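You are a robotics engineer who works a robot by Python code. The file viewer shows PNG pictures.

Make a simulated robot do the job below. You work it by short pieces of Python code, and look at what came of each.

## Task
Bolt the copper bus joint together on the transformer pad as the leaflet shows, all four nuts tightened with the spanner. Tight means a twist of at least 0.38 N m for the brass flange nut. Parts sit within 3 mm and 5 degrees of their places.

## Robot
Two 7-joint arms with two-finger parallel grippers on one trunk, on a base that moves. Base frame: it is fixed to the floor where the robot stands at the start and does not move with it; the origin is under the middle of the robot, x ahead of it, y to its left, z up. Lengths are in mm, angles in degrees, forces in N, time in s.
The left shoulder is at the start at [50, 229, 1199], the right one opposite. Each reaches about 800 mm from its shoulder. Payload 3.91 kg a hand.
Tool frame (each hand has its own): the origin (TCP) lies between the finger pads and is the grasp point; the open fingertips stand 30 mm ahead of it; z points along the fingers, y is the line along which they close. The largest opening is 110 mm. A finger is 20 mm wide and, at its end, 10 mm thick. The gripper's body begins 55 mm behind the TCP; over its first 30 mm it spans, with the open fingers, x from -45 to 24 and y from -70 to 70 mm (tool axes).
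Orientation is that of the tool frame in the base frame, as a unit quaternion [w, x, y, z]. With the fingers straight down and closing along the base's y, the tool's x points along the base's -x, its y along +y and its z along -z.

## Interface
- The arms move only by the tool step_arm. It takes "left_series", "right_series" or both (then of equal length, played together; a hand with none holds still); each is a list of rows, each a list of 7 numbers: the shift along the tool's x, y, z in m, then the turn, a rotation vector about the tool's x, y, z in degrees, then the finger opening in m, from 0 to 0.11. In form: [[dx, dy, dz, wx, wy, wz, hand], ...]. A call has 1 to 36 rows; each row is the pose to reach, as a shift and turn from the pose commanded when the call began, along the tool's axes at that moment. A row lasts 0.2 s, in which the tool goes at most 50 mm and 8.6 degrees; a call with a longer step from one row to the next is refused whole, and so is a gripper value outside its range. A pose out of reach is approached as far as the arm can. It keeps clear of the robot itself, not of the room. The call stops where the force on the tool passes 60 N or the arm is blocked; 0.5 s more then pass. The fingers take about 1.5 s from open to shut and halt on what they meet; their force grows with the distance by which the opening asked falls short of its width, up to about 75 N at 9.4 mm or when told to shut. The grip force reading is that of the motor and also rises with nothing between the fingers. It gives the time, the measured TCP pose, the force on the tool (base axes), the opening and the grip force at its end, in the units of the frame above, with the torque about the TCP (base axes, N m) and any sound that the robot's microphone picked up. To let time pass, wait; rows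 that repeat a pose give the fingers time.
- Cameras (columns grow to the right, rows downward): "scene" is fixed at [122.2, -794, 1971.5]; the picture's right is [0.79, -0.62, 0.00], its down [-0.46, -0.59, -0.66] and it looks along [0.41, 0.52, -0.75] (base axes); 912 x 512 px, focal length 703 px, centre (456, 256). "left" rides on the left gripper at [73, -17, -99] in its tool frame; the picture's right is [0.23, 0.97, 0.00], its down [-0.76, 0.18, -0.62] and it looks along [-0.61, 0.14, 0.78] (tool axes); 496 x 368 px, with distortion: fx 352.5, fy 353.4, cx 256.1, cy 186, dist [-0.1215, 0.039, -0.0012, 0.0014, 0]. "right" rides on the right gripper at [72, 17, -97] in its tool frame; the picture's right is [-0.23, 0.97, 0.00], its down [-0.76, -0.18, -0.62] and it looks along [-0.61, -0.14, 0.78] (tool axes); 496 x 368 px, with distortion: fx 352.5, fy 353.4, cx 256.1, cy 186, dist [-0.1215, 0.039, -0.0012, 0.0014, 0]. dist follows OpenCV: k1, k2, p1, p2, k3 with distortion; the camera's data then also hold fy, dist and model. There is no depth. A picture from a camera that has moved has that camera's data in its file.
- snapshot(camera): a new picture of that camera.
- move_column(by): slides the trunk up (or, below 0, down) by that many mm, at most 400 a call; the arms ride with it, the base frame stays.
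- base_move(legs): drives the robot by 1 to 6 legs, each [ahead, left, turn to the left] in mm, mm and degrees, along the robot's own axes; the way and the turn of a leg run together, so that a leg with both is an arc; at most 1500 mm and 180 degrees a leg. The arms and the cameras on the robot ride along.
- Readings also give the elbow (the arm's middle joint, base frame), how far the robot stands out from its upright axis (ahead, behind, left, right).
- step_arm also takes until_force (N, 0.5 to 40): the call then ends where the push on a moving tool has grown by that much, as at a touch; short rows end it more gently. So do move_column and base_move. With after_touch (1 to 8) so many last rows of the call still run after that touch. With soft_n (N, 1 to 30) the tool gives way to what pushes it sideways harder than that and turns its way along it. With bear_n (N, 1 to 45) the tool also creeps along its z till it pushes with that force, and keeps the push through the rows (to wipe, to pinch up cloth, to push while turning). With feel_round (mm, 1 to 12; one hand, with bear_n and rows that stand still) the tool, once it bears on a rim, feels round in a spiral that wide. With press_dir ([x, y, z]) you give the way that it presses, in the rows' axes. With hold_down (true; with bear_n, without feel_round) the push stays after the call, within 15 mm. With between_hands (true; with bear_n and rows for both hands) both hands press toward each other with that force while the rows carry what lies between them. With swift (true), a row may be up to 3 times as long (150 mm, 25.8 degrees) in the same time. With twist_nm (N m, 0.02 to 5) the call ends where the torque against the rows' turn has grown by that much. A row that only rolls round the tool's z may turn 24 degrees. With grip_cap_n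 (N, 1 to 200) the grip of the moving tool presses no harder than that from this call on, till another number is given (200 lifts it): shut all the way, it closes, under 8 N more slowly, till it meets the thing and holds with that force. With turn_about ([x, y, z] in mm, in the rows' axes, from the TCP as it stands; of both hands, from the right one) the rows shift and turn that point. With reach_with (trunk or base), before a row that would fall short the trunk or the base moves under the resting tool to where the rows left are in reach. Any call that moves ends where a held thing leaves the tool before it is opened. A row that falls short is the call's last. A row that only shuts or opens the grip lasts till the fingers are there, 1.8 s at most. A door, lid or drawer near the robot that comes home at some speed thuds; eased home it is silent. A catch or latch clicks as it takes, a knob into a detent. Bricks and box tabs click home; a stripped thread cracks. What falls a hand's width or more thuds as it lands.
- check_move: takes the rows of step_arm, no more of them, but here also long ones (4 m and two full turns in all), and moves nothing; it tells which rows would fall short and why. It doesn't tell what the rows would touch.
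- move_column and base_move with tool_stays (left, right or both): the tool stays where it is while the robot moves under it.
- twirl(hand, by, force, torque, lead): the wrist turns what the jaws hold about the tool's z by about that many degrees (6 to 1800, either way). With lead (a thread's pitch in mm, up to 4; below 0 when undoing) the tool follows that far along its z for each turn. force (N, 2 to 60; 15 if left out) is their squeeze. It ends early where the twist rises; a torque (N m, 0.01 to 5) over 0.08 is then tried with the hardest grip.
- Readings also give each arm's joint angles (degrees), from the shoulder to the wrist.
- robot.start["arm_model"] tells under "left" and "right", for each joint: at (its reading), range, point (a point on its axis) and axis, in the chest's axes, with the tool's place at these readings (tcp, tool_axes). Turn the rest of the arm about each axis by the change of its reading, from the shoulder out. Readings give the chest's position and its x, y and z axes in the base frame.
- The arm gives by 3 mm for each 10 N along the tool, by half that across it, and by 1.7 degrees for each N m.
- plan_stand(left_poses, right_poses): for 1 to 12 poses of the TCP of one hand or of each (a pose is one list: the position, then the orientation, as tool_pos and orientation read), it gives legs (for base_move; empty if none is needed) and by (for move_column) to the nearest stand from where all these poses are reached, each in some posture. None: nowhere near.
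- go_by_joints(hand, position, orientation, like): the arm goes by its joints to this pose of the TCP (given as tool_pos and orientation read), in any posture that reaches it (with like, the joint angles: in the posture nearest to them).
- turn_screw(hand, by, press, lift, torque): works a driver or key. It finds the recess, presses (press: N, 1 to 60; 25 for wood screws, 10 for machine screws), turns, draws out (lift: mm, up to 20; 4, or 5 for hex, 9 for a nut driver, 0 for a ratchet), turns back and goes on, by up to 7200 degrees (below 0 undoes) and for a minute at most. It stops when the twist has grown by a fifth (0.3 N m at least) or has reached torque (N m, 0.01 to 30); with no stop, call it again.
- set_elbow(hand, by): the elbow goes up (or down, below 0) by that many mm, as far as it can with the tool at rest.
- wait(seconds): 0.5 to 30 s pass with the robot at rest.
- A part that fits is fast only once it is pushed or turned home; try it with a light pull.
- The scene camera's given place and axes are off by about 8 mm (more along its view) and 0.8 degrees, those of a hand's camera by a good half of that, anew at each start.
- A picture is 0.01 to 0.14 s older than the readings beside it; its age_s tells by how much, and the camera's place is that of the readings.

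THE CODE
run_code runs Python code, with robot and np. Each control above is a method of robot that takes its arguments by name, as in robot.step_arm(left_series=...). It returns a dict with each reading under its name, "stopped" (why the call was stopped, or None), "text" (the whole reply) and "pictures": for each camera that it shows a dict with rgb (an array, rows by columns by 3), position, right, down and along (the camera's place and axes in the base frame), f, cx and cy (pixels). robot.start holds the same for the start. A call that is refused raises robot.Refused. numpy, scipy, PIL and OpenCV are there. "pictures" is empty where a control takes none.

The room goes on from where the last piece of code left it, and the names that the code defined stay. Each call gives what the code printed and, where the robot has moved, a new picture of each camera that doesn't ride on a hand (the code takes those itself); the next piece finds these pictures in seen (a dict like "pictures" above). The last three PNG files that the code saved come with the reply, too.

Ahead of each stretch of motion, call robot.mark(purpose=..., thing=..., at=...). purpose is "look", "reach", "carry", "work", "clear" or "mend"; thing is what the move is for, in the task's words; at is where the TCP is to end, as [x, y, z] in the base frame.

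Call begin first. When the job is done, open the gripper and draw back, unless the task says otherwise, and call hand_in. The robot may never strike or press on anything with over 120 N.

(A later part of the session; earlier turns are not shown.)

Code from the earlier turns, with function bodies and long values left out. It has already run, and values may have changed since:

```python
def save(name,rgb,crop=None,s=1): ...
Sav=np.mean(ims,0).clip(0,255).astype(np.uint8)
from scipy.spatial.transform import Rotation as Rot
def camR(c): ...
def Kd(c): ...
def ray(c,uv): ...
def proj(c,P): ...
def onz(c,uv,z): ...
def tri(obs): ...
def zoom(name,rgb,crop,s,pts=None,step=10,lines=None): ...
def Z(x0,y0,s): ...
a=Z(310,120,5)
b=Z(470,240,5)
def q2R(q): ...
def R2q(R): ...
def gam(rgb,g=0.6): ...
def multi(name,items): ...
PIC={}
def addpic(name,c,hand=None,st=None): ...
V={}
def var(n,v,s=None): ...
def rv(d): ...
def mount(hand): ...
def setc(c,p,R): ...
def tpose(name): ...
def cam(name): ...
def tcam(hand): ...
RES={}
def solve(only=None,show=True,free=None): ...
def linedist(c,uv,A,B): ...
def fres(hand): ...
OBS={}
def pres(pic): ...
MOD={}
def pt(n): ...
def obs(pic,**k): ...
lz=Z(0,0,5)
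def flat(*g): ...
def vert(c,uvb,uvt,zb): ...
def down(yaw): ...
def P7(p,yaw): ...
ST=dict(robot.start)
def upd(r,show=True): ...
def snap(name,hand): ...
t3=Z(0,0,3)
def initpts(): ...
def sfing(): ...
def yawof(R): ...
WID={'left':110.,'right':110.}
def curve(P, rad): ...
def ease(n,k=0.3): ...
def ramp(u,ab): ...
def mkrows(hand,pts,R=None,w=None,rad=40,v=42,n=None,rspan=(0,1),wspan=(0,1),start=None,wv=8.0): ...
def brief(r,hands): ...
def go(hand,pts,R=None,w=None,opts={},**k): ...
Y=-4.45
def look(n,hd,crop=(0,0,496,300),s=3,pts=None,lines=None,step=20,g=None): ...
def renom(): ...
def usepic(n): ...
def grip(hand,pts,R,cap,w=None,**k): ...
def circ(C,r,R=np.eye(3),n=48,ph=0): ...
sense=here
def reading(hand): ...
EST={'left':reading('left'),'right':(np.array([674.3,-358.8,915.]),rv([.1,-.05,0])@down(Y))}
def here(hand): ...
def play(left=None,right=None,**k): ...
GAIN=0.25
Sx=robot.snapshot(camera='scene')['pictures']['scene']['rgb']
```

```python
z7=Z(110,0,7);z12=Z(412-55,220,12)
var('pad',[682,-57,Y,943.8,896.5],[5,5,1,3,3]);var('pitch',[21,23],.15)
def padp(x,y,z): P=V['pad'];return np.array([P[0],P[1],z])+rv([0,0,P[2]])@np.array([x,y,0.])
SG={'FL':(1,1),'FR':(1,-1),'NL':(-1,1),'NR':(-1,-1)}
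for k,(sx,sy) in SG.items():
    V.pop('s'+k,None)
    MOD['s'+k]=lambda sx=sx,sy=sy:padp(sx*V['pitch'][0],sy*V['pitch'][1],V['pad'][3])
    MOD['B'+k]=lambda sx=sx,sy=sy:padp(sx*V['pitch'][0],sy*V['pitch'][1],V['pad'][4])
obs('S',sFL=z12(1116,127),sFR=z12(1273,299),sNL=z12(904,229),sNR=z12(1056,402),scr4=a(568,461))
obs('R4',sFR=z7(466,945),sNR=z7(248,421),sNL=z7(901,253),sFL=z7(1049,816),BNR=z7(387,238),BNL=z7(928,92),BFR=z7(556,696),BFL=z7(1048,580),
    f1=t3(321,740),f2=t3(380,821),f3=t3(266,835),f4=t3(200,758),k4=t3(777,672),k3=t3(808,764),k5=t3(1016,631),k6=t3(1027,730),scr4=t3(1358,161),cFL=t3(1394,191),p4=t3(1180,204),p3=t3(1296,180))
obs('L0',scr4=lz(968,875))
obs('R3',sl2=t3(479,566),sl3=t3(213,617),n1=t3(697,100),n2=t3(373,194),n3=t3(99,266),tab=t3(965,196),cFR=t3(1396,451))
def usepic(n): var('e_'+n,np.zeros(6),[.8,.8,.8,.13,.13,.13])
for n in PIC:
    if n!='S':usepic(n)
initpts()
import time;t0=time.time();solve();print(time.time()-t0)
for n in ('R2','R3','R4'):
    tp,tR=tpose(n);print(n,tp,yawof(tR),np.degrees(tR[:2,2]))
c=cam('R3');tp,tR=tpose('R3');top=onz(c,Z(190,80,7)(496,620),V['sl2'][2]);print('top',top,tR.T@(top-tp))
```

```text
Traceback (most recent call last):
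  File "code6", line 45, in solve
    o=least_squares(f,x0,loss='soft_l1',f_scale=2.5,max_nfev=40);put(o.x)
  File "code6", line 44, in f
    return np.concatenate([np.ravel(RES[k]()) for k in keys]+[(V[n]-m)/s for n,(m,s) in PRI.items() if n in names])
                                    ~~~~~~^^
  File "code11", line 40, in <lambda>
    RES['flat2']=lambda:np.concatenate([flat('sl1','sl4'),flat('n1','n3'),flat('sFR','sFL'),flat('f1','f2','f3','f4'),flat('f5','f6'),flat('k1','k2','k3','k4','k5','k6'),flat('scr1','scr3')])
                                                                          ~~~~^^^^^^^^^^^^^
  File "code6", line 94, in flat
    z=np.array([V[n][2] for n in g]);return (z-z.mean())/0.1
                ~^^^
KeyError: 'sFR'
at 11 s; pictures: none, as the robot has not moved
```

```python
def flat(*g):
    z=np.array([pt(n)[2] for n in g]);return (z-z.mean())/0.1
t0=time.time();solve();print(time.time()-t0)
for n in ('R2','R3','R4'):
    tp,tR=tpose(n);print(n,tp,yawof(tR),np.degrees(tR[:2,2]))
c=cam('R3');tp,tR=tpose('R3');top=onz(c,Z(190,80,7)(496,620),V['sl2'][2]);print('top',top,tR.T@(top-tp))
print(dict(zip(OBS['R4'],(pres('R4')*.4).round(1).tolist())))
```

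```text
c_left [ 4.66  1.05  1.5  -0.14 -0.26  0.23] +- [0.33 0.44 0.61 0.11 0.12 0.09]
c_right [ -0.87  -4.63 -13.64  -0.21  -0.33  -0.21] +- [0.28 0.45 0.64 0.12 0.1  0.08]
c_None [-4.72  3.03 -1.49 -0.45  0.39 -0.04] +- [2.83 3.03 2.35 0.13 0.12 0.09]
fing [ 9.53 55.12 29.65] +- [0.08 0.18 0.49]
scr1 [ 629.13 -242.96  870.55] +- [0.83 0.62 1.04]
scr2 [ 706.98 -248.86  870.55] +- [0.7  0.5  1.04]
sl1 [ 674.4  -358.52  898.81] +- [0.66 0.52 0.97]
sl2 [ 671.23 -404.32  898.82] +- [0.68 0.59 0.97]
sl3 [ 667.8  -450.01  898.82] +- [0.71 0.7  0.97]
n1 [ 625.11 -355.12  875.95] +- [0.63 0.53 1.05]
n2 [ 622.57 -401.88  875.94] +- [0.65 0.61 1.05]
tab [ 652.57 -323.96  864.46] +- [0.67 0.49 1.19]
g1 [634.96 253.58 890.37] +- [0.81 0.79 1.06]
g2 [676.79 250.22 890.37] +- [0.71 0.65 1.05]
g3 [680.2  295.89 890.36] +- [0.73 0.75 1.05]
b1 [774.06 242.76 883.17] +- [0.65 0.69 1.23]
b2 [815.67 239.53 883.19] +- [0.71 0.71 1.23]
b3 [819.28 285.22 883.18] +- [0.74 0.87 1.23]
b4 [777.55 288.43 883.18] +- [0.68 0.84 1.23]
cFL [744.64 103.19 867.14] +- [0.78 0.65 1.02]
p1 [664.22  47.97 902.35] +- [0.77 0.66 1.03]
p2 [664.73  70.11 902.34] +- [0.79 0.65 1.02]
p3 [718.93  66.71 902.32] +- [0.69 0.58 1.02]
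p4 [717.52  43.67 902.35] +- [0.67 0.54 1.02]
q1 [ 642.49 -220.89  912.33] +- [0.84 0.61 1.06]
q2 [ 644.28 -198.94  912.34] +- [0.85 0.61 1.06]
q3 [ 698.94 -202.84  912.33] +- [0.69 0.5  1.06]
q4 [ 696.81 -225.65  912.33] +- [0.69 0.5  1.06]
cNR [ 617.55 -252.99  867.13] +- [0.81 0.64 1.03]
cFR [ 716.7  -260.02  867.15] +- [0.72 0.49 1.02]
e_L0 [ 0.02 -0.53 -0.36 -0.02  0.   -0.04] +- [0.63 0.67 0.66 0.1  0.11 0.1 ]
e_L1 [-0.28  0.06 -0.56  0.03  0.04  0.01] +- [0.61 0.62 0.6  0.1  0.11 0.1 ]
e_R0 [-0.16 -0.33  0.38 -0.   -0.04  0.05] +- [0.63 0.65 0.66 0.1  0.11 0.1 ]
e_R1 [ 0.4   1.33 -0.06  0.09 -0.1  -0.04] +- [0.54 0.58 0.48 0.1  0.1  0.08]
sl4 [ 664.3  -495.63  898.78] +- [0.76 0.84 0.98]
n3 [ 618.07 -446.75  875.95] +- [0.68 0.74 1.05]
f1 [ 819.18 -225.13  885.76] +- [0.82 0.57 1.09]
f2 [ 860.97 -228.49  885.78] +- [0.91 0.6  1.09]
f3 [ 857.39 -274.29  885.77] +- [0.92 0.63 1.09]
f4 [ 815.37 -271.11  885.77] +- [0.84 0.6  1.09]
f5 [ 805.9  -402.92  885.78] +- [1.02 0.78 1.31]
f6 [ 848.02 -406.2   885.78] +- [1.12 0.81 1.31]
k1 [ 826.69 -121.24  888.16] +- [0.85 0.67 1.03]
k2 [ 868.89 -124.29  888.15] +- [0.88 0.62 1.03]
k3 [871.88 -78.51 888.16] +- [0.86 0.59 1.03]
k4 [830.27 -75.58 888.16] +- [0.78 0.55 1.03]
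k5 [835.38  -6.82 888.17] +- [0.75 0.56 1.03]
k6 [877.37 -10.01 888.16] +- [0.89 0.64 1.03]
ring [565.23  45.58 886.04] +- [0.78 0.65 1.46]
scr3 [654.88  98.67 870.55] +- [0.83 0.68 1.05]
e_L2 [0.1  0.45 0.45 0.02 0.01 0.01] +- [0.67 0.61 0.69 0.13 0.13 0.11]
e_R2 [-0.13  0.    0.44 -0.07  0.04  0.  ] +- [0.48 0.47 0.47 0.11 0.12 0.09]
e_R3 [-0.63  0.26 -1.14 -0.05  0.04  0.03] +- [0.49 0.48 0.49 0.11 0.12 0.09]
e_R4 [ 0.74 -1.22  0.73 -0.11 -0.02 -0.01] +- [0.46 0.5  0.54 0.1  0.1  0.09]
pad [682.51 -57.29  -4.29 942.7  897.92] +- [0.52 0.44 0.18 0.85 0.98]
pitch [20.98 22.98] +- [0.08 0.09]
scr4 [732.64  92.72 871.8 ] +- [0.87 0.7  1.45]
{'fl': 0.69, 'fr': 0.68, 'o_S': 0.61, 'o_R0': 0.42, 'o_L0': 0.59, 'sf': 0.97, 'flat': 0.07, 'o_L1': 0.23, 'o_R1': 0.4, 'flat2': 0.06, 'o_L2': 0.13, 'o_R2': 0.42, 'o_R4': 0.37, 'o_R3': 0.24}
4.883124113082886
R2 [ 675.04 -357.93  954.25] -4.419477827238619 [-0.22 -0.16]
R3 [ 673.73 -358.77  914.31] -4.445892029686572 [0.08 0.2 ]
R4 [ 704.92  -35.65 1003.02] -4.501295510361882 [0.1  0.16]
top [ 674.32 -358.96  898.82] [-0.59 -0.2  15.5 ]
{'sFR': [-0.1, 0.0], 'sNR': [-0.3, 0.1], 'sNL': [0.2, -0.4], 'sFL': [0.1, 0.4], 'BNR': [0.1, 0.0], 'BNL': [0.0, 0.3], 'BFR': [0.1, -0.3], 'BFL': [-0.0, 0.1], 'f1': [-0.1, 0.1], 'f2': [-0.0, -0.2], 'f3': [-0.0, 0.0], 'f4': [0.0, 0.1], 'k4': [-0.0, 0.0], 'k3': [-0.1, -0.0], 'k5': [-0.0, 0.1], 'k6': [0.1, -0.0], 'scr4': [0.1, -0.1], 'cFL': [-0.2, 0.0], 'p4': [-0.0, -0.0], 'p3': [-0.1, -0.1]}
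at 11 s; pictures: none, as the robot has not moved
```

```python
def via(hand,pts,vs,R=None,w=None):
    # straight legs with own step sizes (mm per row); turn is done in the first leg
    p0,R0_=here(hand);rvv=np.zeros(3) if R is None else np.degrees(Rot.from_matrix(R0_.T@R).as_rotvec())
    w=WID[hand] if w is None else w;rows=[];A=p0
    for i,(B,v) in enumerate(zip(pts,vs)):
        B=np.array(B,float);n=max(1,int(np.ceil(np.linalg.norm(B-A)/v)))
        for j in range(1,n+1):
            rows.append([float(x) for x in [*(R0_.T@(A+(B-A)*j/n-p0)/1000),*(rvv*(j/n if i==0 else 1)),w/1000]])
        A=B
    return rows
EST['right']=tpose('R4')
x,y=pt('sFL')[:2]+[-0.55,0.2]
robot.mark(purpose='carry',thing='first sleeve',at=[x,y,945])
play(right=via('right',[[x,y,993],[x,y,986],[x,y,949],[x,y,944]],[5,1.8,5,1.2],down(Y)),until_force=4)
look('R5','right',(110,0,360,240),4,pts=[pt(p+k) for k in SG for p in 'sB'],lines=[circ(pt('BFL'),7.25)])
```

```text
t 15.9 stopped stopped in row 20 (right hand): the force on the tool changed by as much as was asked; the commanded pose now lies on the row's line, as far along as the tool got ["right joints allow a turn about the tool's z of: [280.0, -70.0]", "stopped in row 20 (right hand): the force on the tool changed by as much as was asked; the commanded pose now lies on the row's line, as far along as the tool got"]
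  right [703.65 -34.83 946.46] yaw -4.41 tilt [0.11 0.2 ] read [703.0, -34.4, 947.7] F [0.1, -0.1, 0.3] T [0.0, 0.0, 0.02] w 13.6 g 22.4 q [78.4, 20.8, -86.7, 95.1, -100.8, 90.0, -101.5]
at 16 s; pictures: scene, R5.png
```

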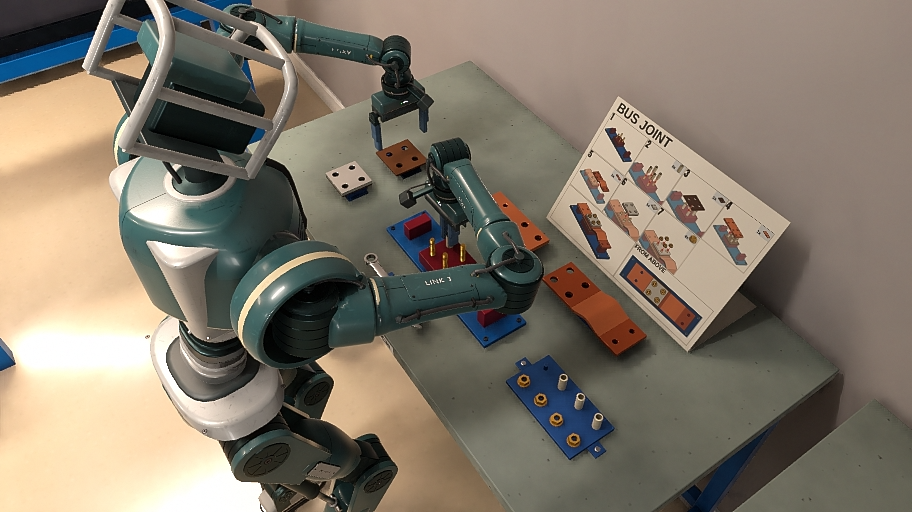

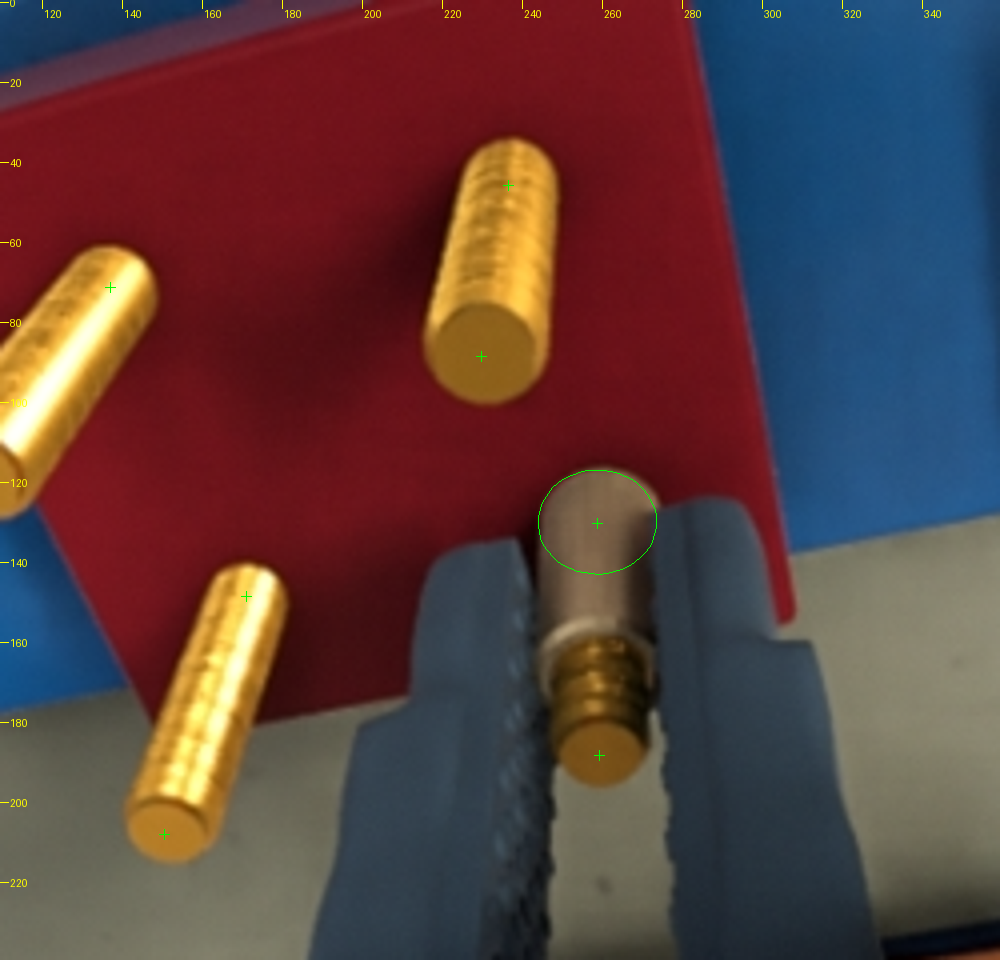

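```python
def loc(n,hand=None,**k):
    if k: obs(n,**k)
    solve(only=['o_'+n],show=False,free=['e_'+n]);tp,tR=tpose(n)
    print('loc',n,tp,'yaw %.2f'%yawof(tR),np.degrees(tR[:2,2]),'e',V['e_'+n],'rms px %.2f'%(np.sqrt(np.mean(pres(n)**2))*.4))
    if hand: EST[hand]=(tp,tR)
z4=Z(110,0,4)
loc('R5','right',sNL=z4(486,353),sFR=z4(169,831),sFL=z4(601,754),BNL=z4(512,184),BNR=z4(111,289),BFR=z4(249,597))
EST['right']=(EST['right'][0],down(Y))
def release_go(hand,w,pts,R=None,w2=None,close=None,**k):
    WID[hand]=w
    rows=[[0.,0,0,0,0,0,w/1000]]+mkrows(hand,pts,R,w2,**k)
    if close: 
        rows.append(rows[-1][:6]+[0.0]);return play(**{hand:rows},grip_cap_n=close)
    return play(**{hand:rows})
def next_sleeve(name,P):
    p=here('right')[0];T=[P[0],P[1],914.3]
    robot.mark(purpose='reach',thing=name,at=T)
    release_go('right',28,[[p[0],p[1],1015],[P[0],P[1]+5,1000],T[:2]+[940],T],down(Y),close=25,rad=[35,50,5])
next_sleeve('second sleeve',V['sl2'])
look('R6','right')
```

```text
loc R5 [703.95 -35.39 946.09] yaw -4.42 [0.07 0.3 ] e [-0.02 -0.34  0.25  0.07  0.04 -0.03] rms px 0.33
  innov [-1.67  0.91  1.26] [ 0.17 -0.08 -0.04]
t 21.4 stopped None ["right joints allow a turn about the tool's z of: [320.0, -20.0]"]
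  right [ 670.81 -404.09  914.62] yaw -4.46 tilt [0.02 0.04] read [669.2, -403.3, 915.5] F [0.8, 1.2, -0.2] T [0.0, -0.01, 0.02] w 13.6 g 22.4 q [68.2, 76.0, -81.5, 103.4, -98.0, 78.8, -147.6]
at 21 s; pictures: scene, R6.png
```

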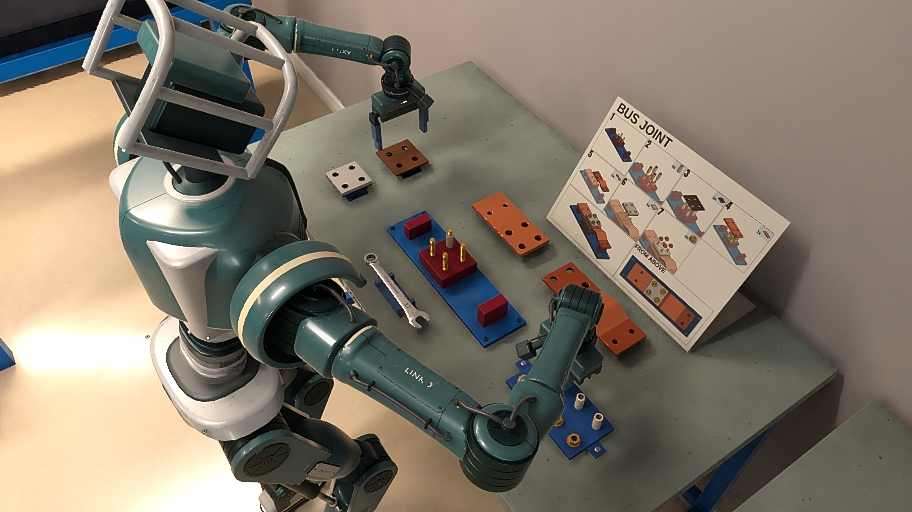

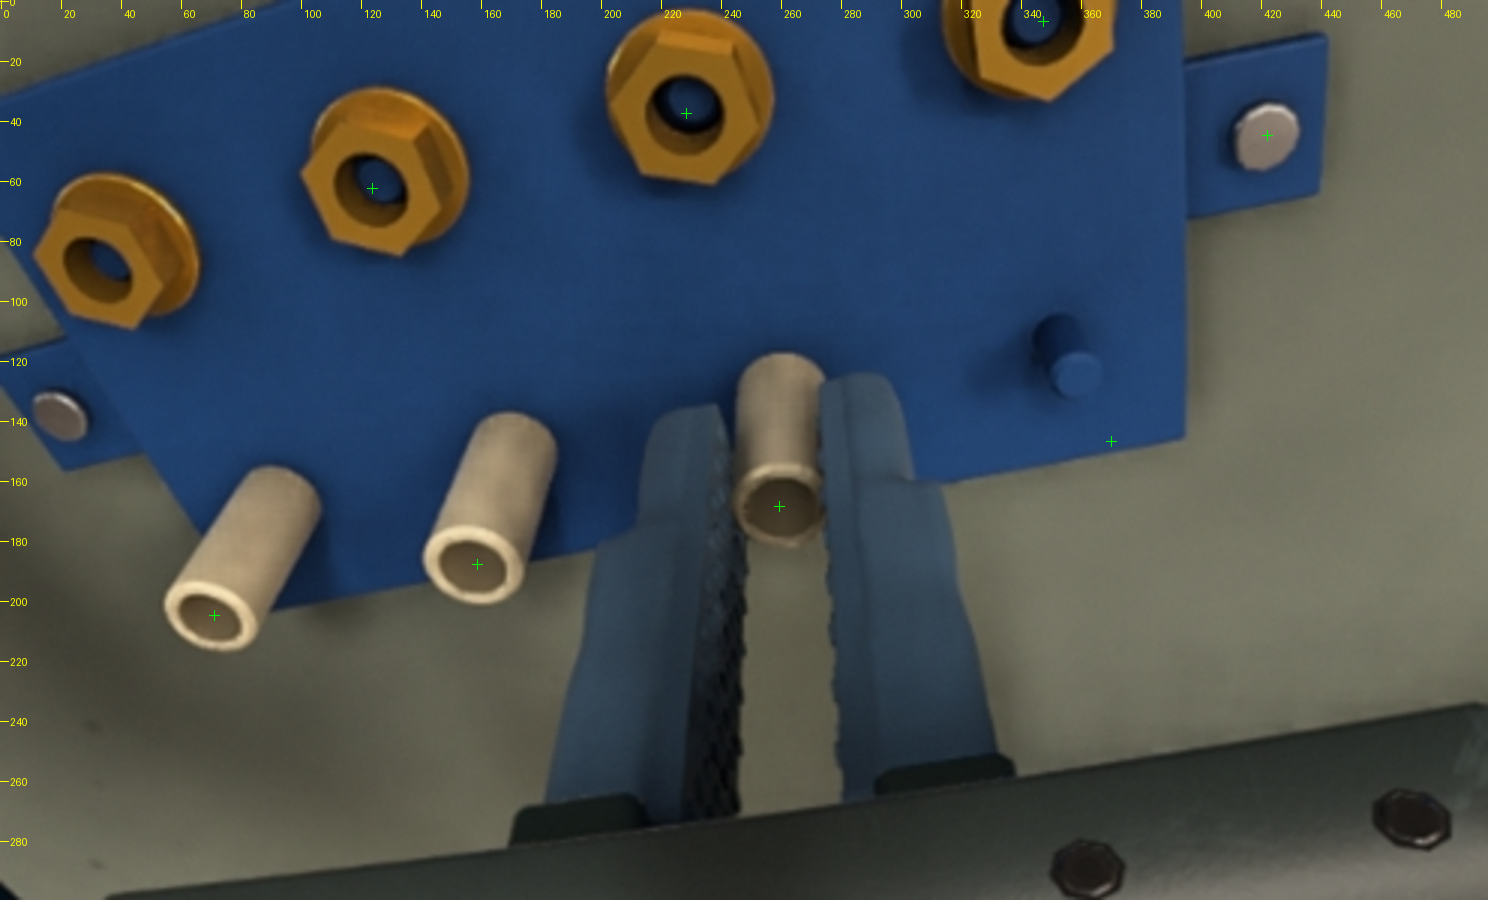

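```python
obs('S',n4=b(521,991));var('n4',onz(cam('R6'),t3(97,270),V['n3'][2]))
RES['flat3']=lambda:flat('n3','n4')
loc('R6','right',sl3=t3(473,566),sl4=t3(211,617),n2=t3(684,115),n3=t3(370,190),tab=t3(1267,137))
V['n4']=onz(cam('R6'),t3(97,270),V['n3'][2]);obs('R6',n4=t3(97,270))
def carry_sleeve(name,k,pic):
    p=here('right')[0];x,y=pt('s'+k)[:2]+[-0.7,0.2]
    robot.mark(purpose='carry',thing=name,at=[x,y,999])
    go('right',[[p[0],p[1],1016],[x,y,1016],[x,y,999]],down(Y),rad=[70,20])
    look(pic,'right',(110,0,410,240),4,pts=[pt(p+k) for k in SG for p in 'sB'])
carry_sleeve('second sleeve','FR','R7')
```

```text
loc R6 [ 669.79 -403.07  915.14] yaw -4.47 [0.05 0.13] e [ 0.04  0.39 -0.46 -0.07  0.01  0.03] rms px 0.17
  innov [ 0.01 -0.41 -0.85] [-0.19 -0.    0.02]
t 24.4 stopped None ["right joints allow a turn about the tool's z of: [280.0, -60.0]"]
  right [701.02 -81.67 998.79] yaw -4.44 tilt [ 0.   -0.05] read [701.7, -82.8, 997.5] F [-0.6, 0.3, -1.6] T [0.03, 0.01, 0.04] w 13.6 g 22.4 q [82.4, 28.9, -82.5, 101.6, -95.8, 95.2, -103.4]
at 24 s; pictures: scene, R7.png
```

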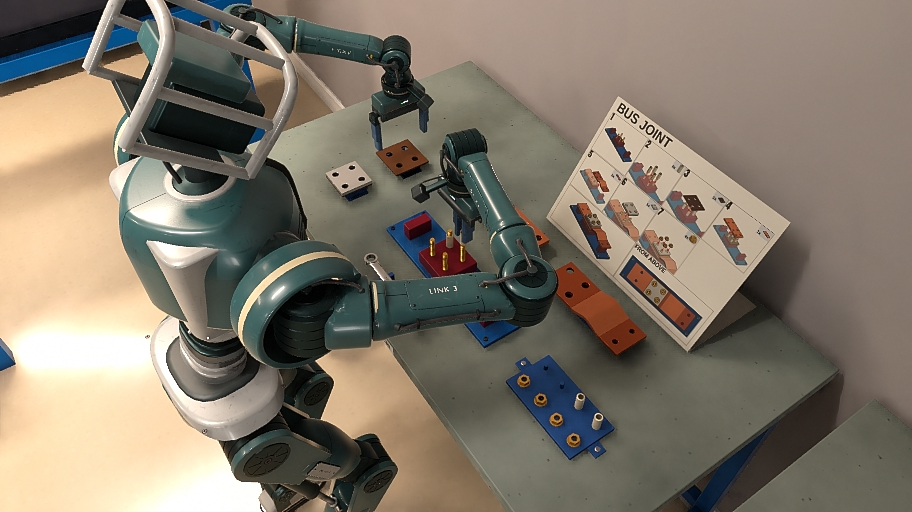

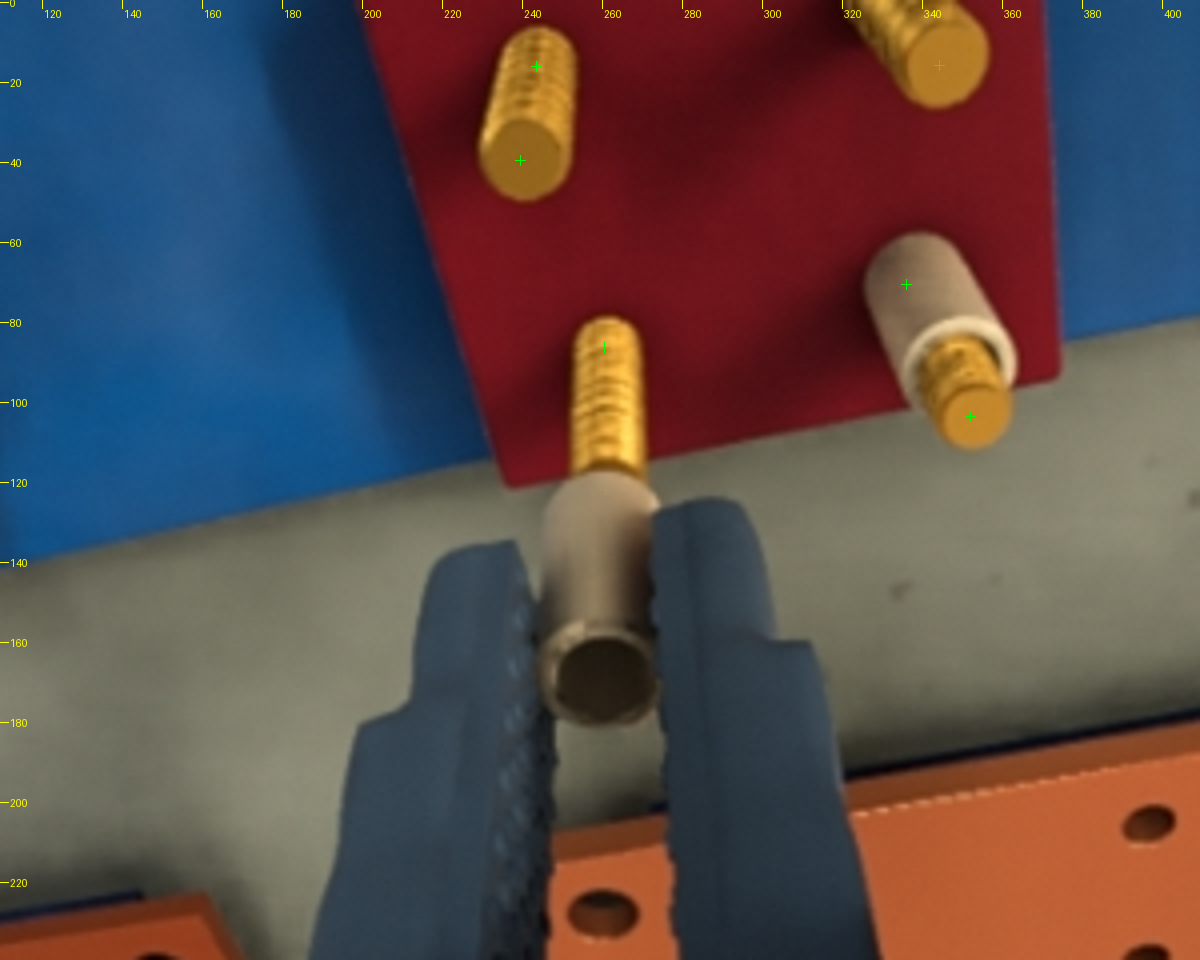

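```python
def inhand(pic,uv,z):
    tp,tR=tpose(pic);return tR.T@(onz(cam(pic),uv,z)-tp)
loc('R7','right',sNR=z4(524,159),sNL=z4(946,64),sFL=z4(976,418),BNR=z4(540,64),BFR=z4(608,347),k4=z4(603,913),k5=z4(1148,824))
def seat_sleeve(name,k,off):
    print('off',off)
    x,y=pt('s'+k)[:2]-(down(Y)@off)[:2];dz=off[2]-15.5
    robot.mark(purpose='carry',thing=name,at=[x,y,946+dz])
    return play(right=via('right',[[x,y,993+dz],[x,y,987+dz],[x,y,950+dz],[x,y,945+dz]],[4,2,5,1.3],down(Y)),until_force=4)
seat_sleeve('second sleeve','FR',inhand('R6',z4(603,678),898.8))
look('R8','right',(110,0,410,240),3,pts=[pt(p+k) for k in SG for p in 'sB'])
```

```text
loc R7 [701.11 -82.06 997.34] yaw -4.26 [-0.05 -0.14] e [ 0.42 -0.5  -1.14  0.02  0.05  0.15] rms px 14.22
off [-1.64 -0.48 16.34]
t 27.1 stopped stopped in row 11 (right hand): the force on the tool changed by as much as was asked; the commanded pose now lies on the row's line, as far along as the tool got ["right joints allow a turn about the tool's z of: [280.0, -60.0]", "stopped in row 11 (right hand): the force on the tool changed by as much as was asked; the commanded pose now lies on the row's line, as far along as the tool got"]
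  right [700.17 -81.89 966.14] yaw -4.43 tilt [ 0.02 -0.17] read [699.8, -82.8, 965.2] F [-0.3, -0.2, -0.2] T [0.02, 0.0, -0.04] w 13.6 g 21.8 q [79.4, 28.9, -84.6, 101.2, -99.1, 92.2, -103.8]
at 27 s; pictures: scene, R8.png
```

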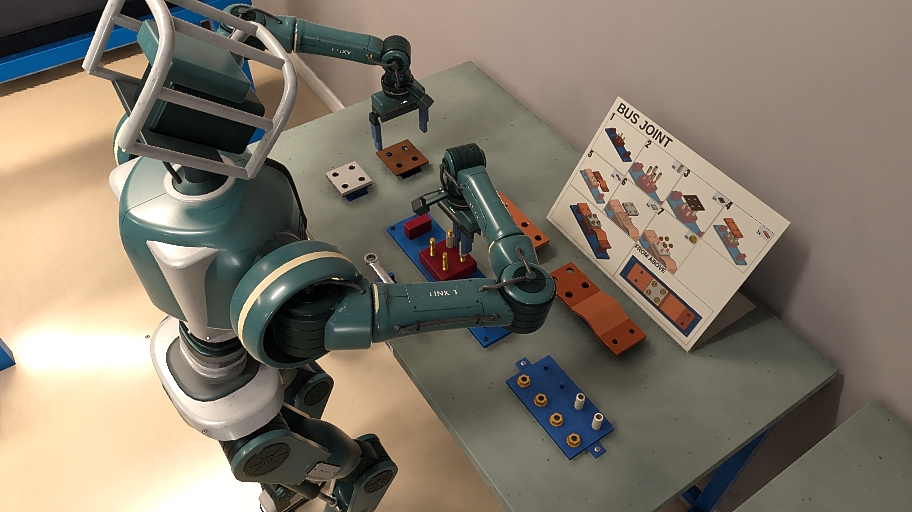

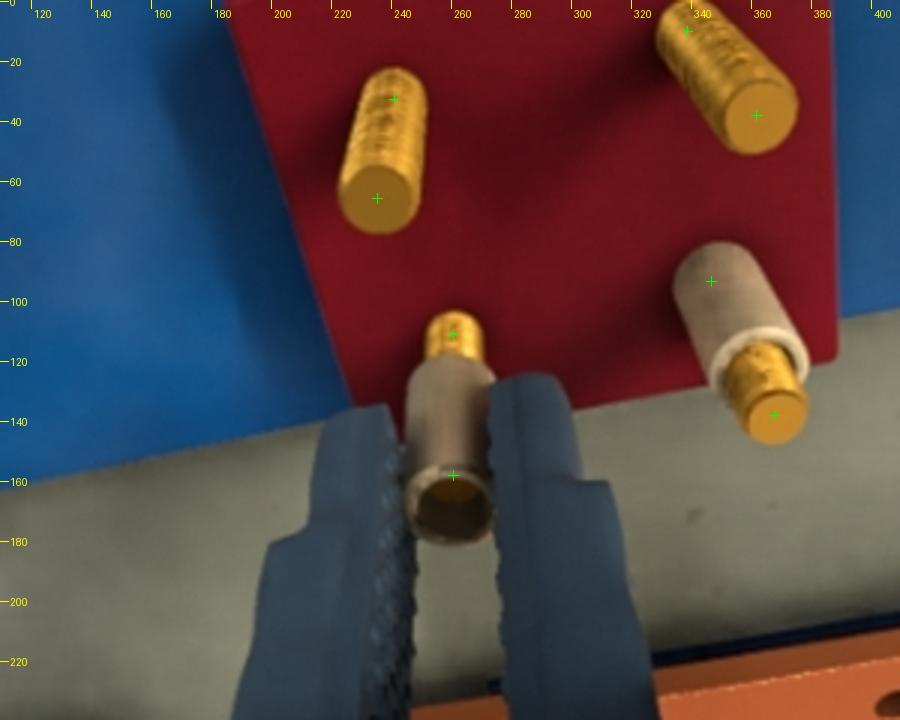

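```python
print(dict(zip(OBS['R7'],(pres('R7')*.4).round(1).tolist())))
OBS['R7'].pop('k4');OBS['R7'].pop('k5');loc('R7')
z3=Z(110,0,3)
loc('R8','right',sNR=z3(378,200),sNL=z3(761,117),sFL=z3(776,416),BNR=z3(396,99),BFR=z3(454,336))
x,y=pt('sFR')[:2]-(down(Y)@[-1.2,-.3,0])[:2];print(x,y)
play(right=via('right',[[x,y,951],[x,y,945.5]],[4,1.3]),until_force=6)
look('R9','right',(110,0,410,240),3,pts=[pt(p+k) for k in SG for p in 'sB'],lines=[circ(pt('BFR'),7.25)])
```

```text
{'sNR': [0.0, -0.1], 'sNL': [0.0, -0.0], 'sFL': [-0.1, 0.0], 'BNR': [-0.1, 0.2], 'BFR': [-0.2, 0.3], 'k4': [52.6, -7.8], 'k5': [-0.5, 0.7]}
loc R7 [700.87 -82.06 997.74] yaw -4.36 [ 0.04 -0.21] e [ 0.18 -0.49 -0.73 -0.05 -0.03  0.04] rms px 0.11
loc R8 [700.35 -81.64 966.05] yaw -4.38 [ 0.06 -0.14] e [ 0.   -0.21 -0.56  0.   -0.02  0.02] rms px 0.30
700.5407643319867 -81.37573248543403
  innov [-0.04  0.17  1.73] [-0.02  0.07 -0.07]
t 29.1 stopped None ["right joints allow a turn about the tool's z of: [280.0, -70.0]"]
  right [700.53 -81.33 945.93] yaw -4.40 tilt [ 0.04 -0.15] read [699.4, -81.3, 947.2] F [-2.7, 1.3, 3.1] T [0.04, 0.1, 0.03] w 13.6 g 21.9 q [77.7, 28.7, -85.8, 100.4, -100.9, 90.4, -104.2]
at 29 s; pictures: scene, R9.png
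```

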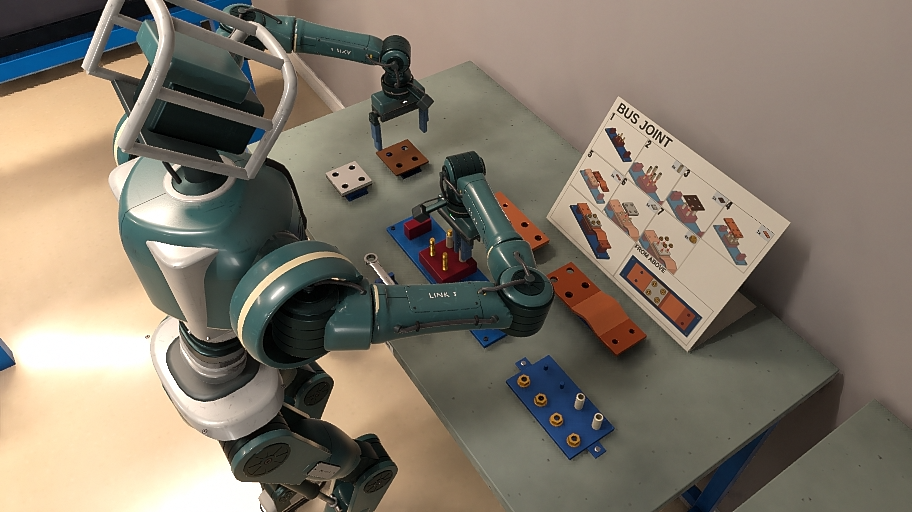

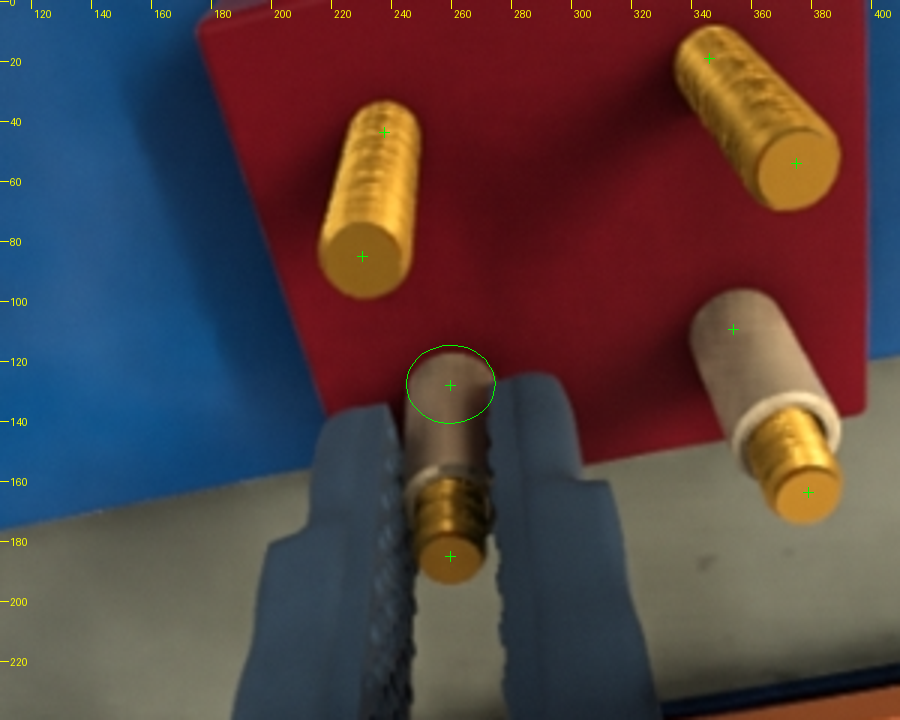

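```python
loc('R9','right',sNR=z3(363,260),sNL=z3(797,168),sFL=z3(807,494),sFR=z3(450,557),BNR=z3(386,135),BNL=z3(710,62))
EST['right']=(EST['right'][0]-[0,0,.7],down(Y))
next_sleeve('third sleeve',V['sl3']+[.5,0,0])
look('R10','right')
carry_sleeve('third sleeve','NL','R11')
zoom('R11.png',PIC['R11']['rgb'],(0,0,496,300),3,pts=proj(cam('R11'),[pt(k) for k in OBS['S']]+[pt('B'+k) for k in SG]),step=20)
```

```text
loc R9 [700.61 -81.05 947.5 ] yaw -4.38 [-0.03 -0.18] e [-0.44  0.11  0.26 -0.04  0.02  0.07] rms px 0.18
  innov [-0.81 -2.58 -0.94] [-0.22  0.   -0.02]
t 34.6 stopped None ["right joints allow a turn about the tool's z of: [320.0, -10.0]"]
  right [ 668.09 -450.66  914.06] yaw -4.45 tilt [-0.   -0.05] read [667.5, -452.5, 913.3] F [-0.1, 0.6, -0.3] T [-0.03, -0.02, 0.01] w 13.6 g 21.4 q [67.0, 79.0, -80.8, 97.7, -96.3, 77.4, -156.2]
  innov [-0.57  0.4  -0.43] [-0.27 -0.02 -0.08]
t 38.1 stopped None ["right joints allow a turn about the tool's z of: [270.0, -80.0]"]
  right [662.46 -32.5  998.89] yaw -4.47 tilt [ 0.01 -0.07] read [661.7, -32.8, 998.7] F [-0.6, 0.1, 0.8] T [0.0, 0.01, -0.05] w 13.6 g 21.0 q [81.7, 21.7, -82.6, 104.8, -96.3, 96.4, -93.0]
at 38 s; pictures: scene, R10.png, R11.png
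```

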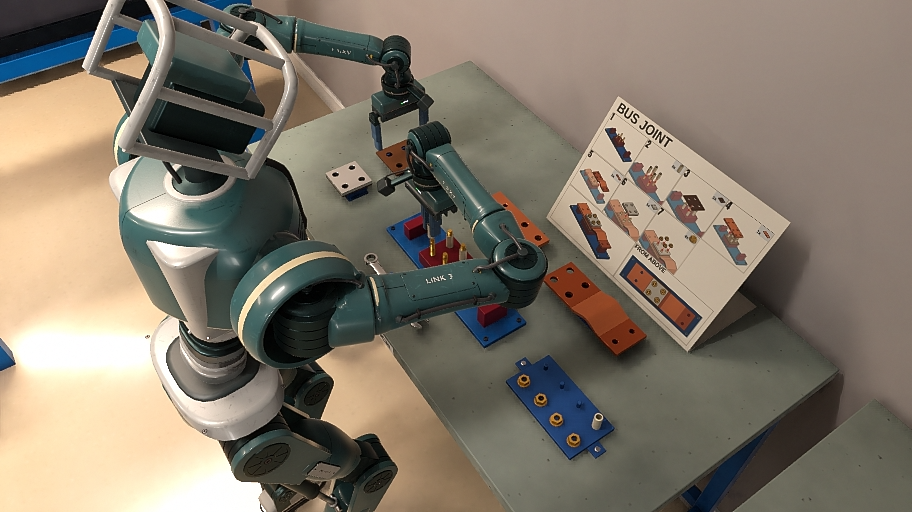

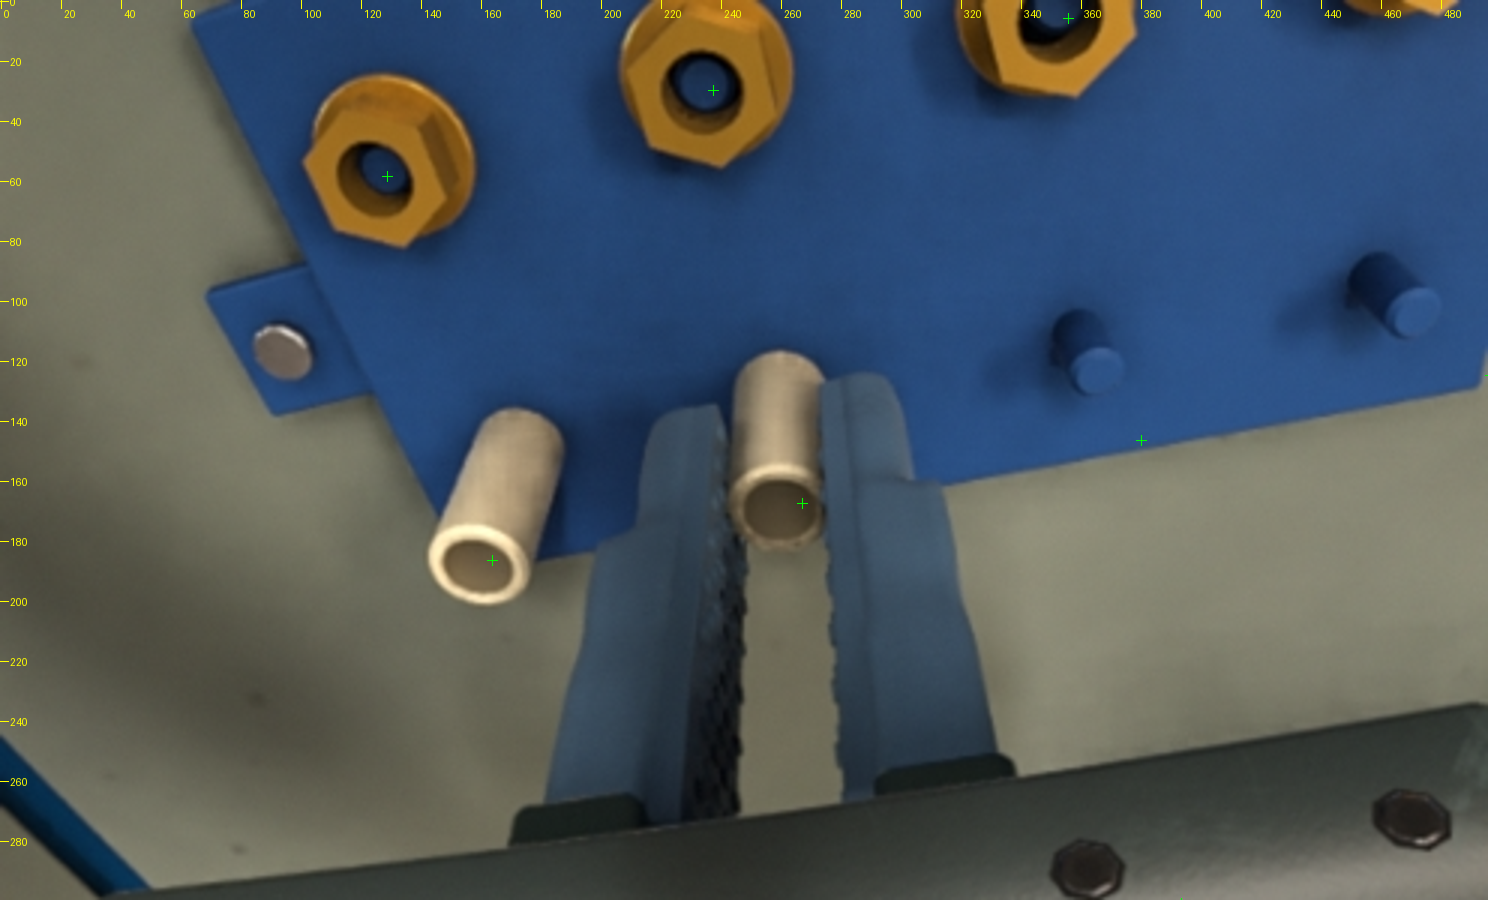

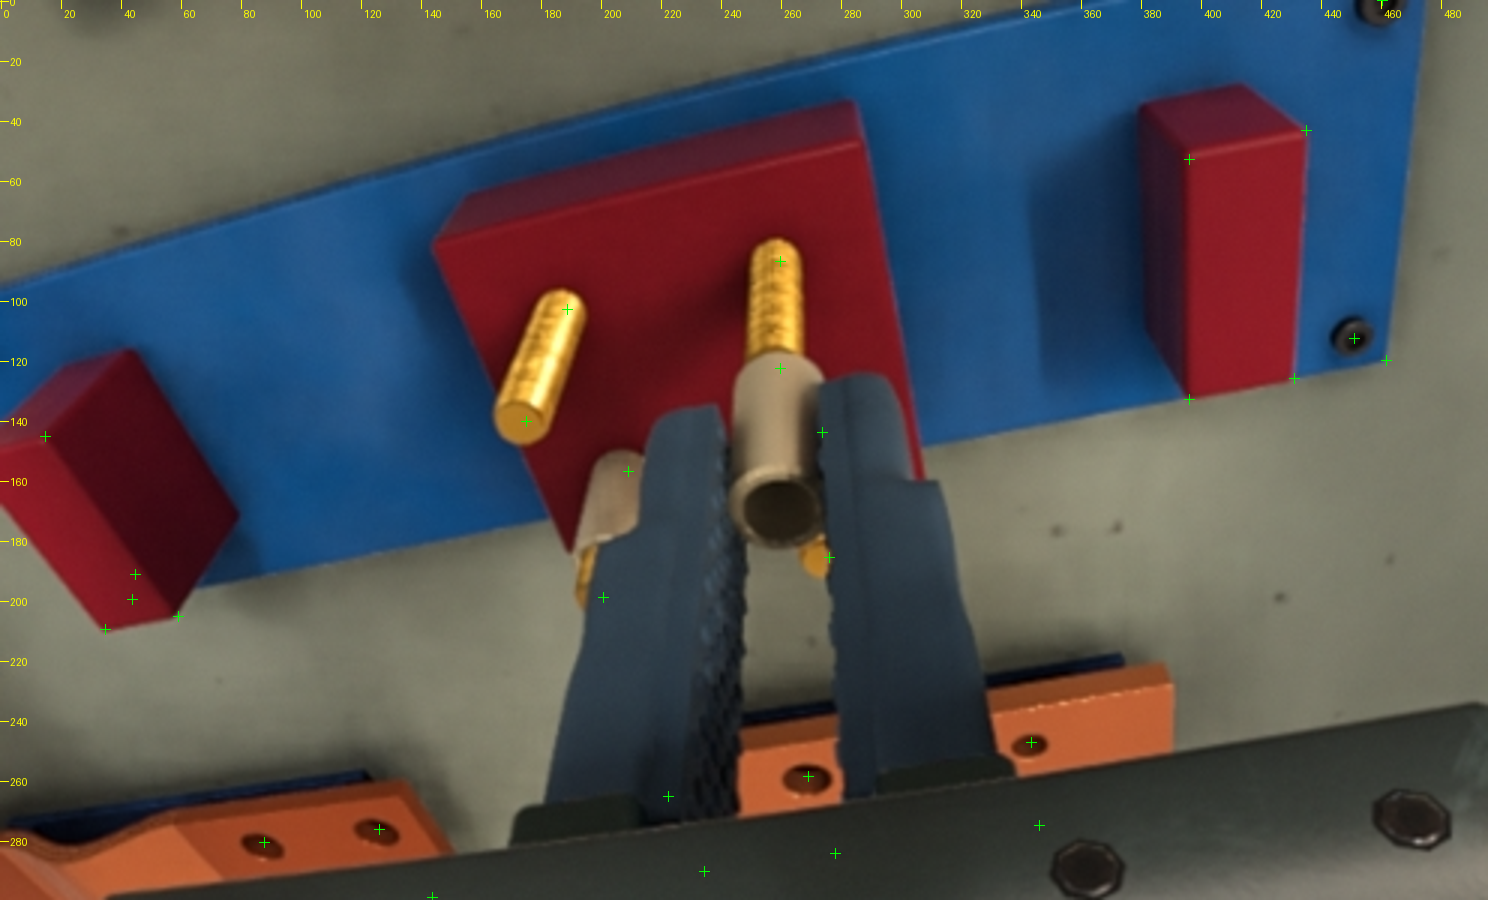

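```python
loc('R10',sl4=t3(479,566),n3=t3(702,93),n4=t3(375,179),n2=t3(1061,20))
loc('R11','right',sNR=t3(520,423),BNR=t3(562,312),BNL=t3(777,262),scr4=t3(1353,338),k4=t3(806,779),k5=t3(1029,745),f1=t3(377,832),f4=t3(262,846),p4=t3(1187,400),p3=t3(1297,378),q4=t3(104,632))
print(inhand('R10',t3(779,511),898.8))
seat_sleeve('third sleeve','NL',inhand('R10',t3(779,508),898.8))
look('R12','right',(110,0,410,240),3,pts=[pt(p+k) for k in SG for p in 'sB'],lines=[circ(pt('BNL'),7.25)])
```

```text
loc R10 [ 667.96 -451.26  911.99] yaw -4.34 [-0.   -0.23] e [ 0.48  1.38 -1.39 -0.02  0.01  0.07] rms px 0.20
loc R11 [662.76 -31.26 997.6 ] yaw -4.60 [ 0.04 -0.2 ] e [ 0.56  0.64 -0.91  0.03  0.05 -0.09] rms px 0.39
[ 0.28 -0.51 13.19]
off [ 0.77 -0.4  13.19]
  innov [-1.05 -0.82  2.64] [ 0.33 -0.14  0.08]
t 41.7 stopped None ["right joints allow a turn about the tool's z of: [270.0, -70.0]"]
  right [663.84 -32.68 943.35] yaw -4.43 tilt [0.03 0.08] read [662.9, -32.9, 945.1] F [-2.2, 0.8, 2.6] T [0.04, 0.07, -0.02] w 13.6 g 21.4 q [76.7, 22.4, -86.6, 103.8, -102.3, 91.0, -94.6]
at 42 s; pictures: scene, R12.png
```

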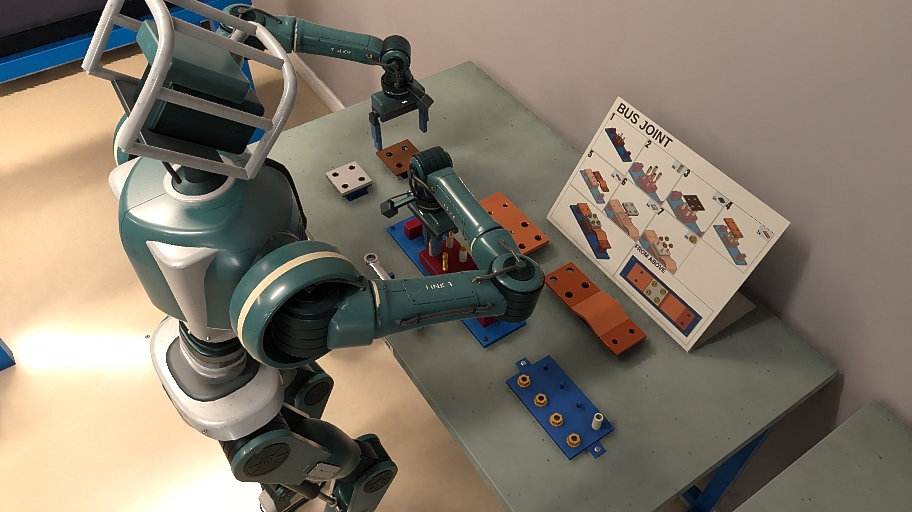

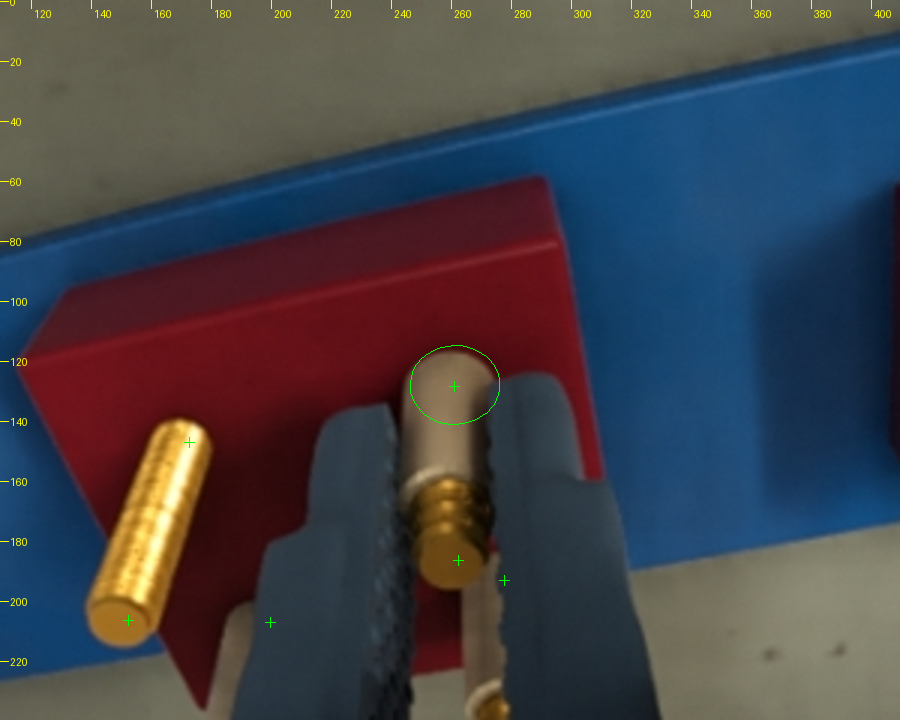

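```python
loc('R12','right',sNR=z3(122,622),sNL=z3(449,564),BNR=z3(182,444))
EST['right']=(EST['right'][0]+[.3,0,-.7],down(Y))
next_sleeve('fourth sleeve',V['sl4'])
look('R13','right')
carry_sleeve('fourth sleeve','NR','R14')
def full(n,**k): zoom(n+'.png',PIC[n]['rgb'],(0,0,496,300),3,pts=proj(cam(n),[pt(k) for k in OBS['S']]+[pt('B'+k) for k in SG]),step=20,**k)
full('R14')
```

```text
loc R12 [662.99 -32.19 945.48] yaw -4.33 [0.17 0.33] e [-0.14  1.29  0.03 -0.   -0.03  0.04] rms px 0.26
  innov [ 1.62 -3.26 -3.6 ] [ 0.37 -0.1   0.02]
t 47.6 stopped None ["right joints allow a turn about the tool's z of: [330.0, 0.0]"]
  right [ 664.71 -496.45  913.4 ] yaw -4.44 tilt [0.02 0.09] read [664.6, -498.3, 911.6] F [0.1, 0.1, 0.1] T [0.0, -0.03, 0.0] w 13.6 g 21.1 q [67.1, 81.0, -81.4, 90.9, -93.5, 75.9, -165.4]
  innov [ 0.81 -1.8  -2.55] [ 0.07 -0.18  0.  ]
t 51.3 stopped None ["right joints allow a turn about the tool's z of: [270.0, -70.0]"]
  right [659.37 -78.88 998.36] yaw -4.45 tilt [0.05 0.02] read [660.5, -79.3, 996.2] F [-0.4, 0.6, 0.8] T [0.02, -0.01, 0.02] w 13.6 g 21.5 q [81.6, 30.9, -82.6, 110.8, -95.8, 95.3, -96.3]
at 51 s; pictures: scene, R13.png, R14.png
```

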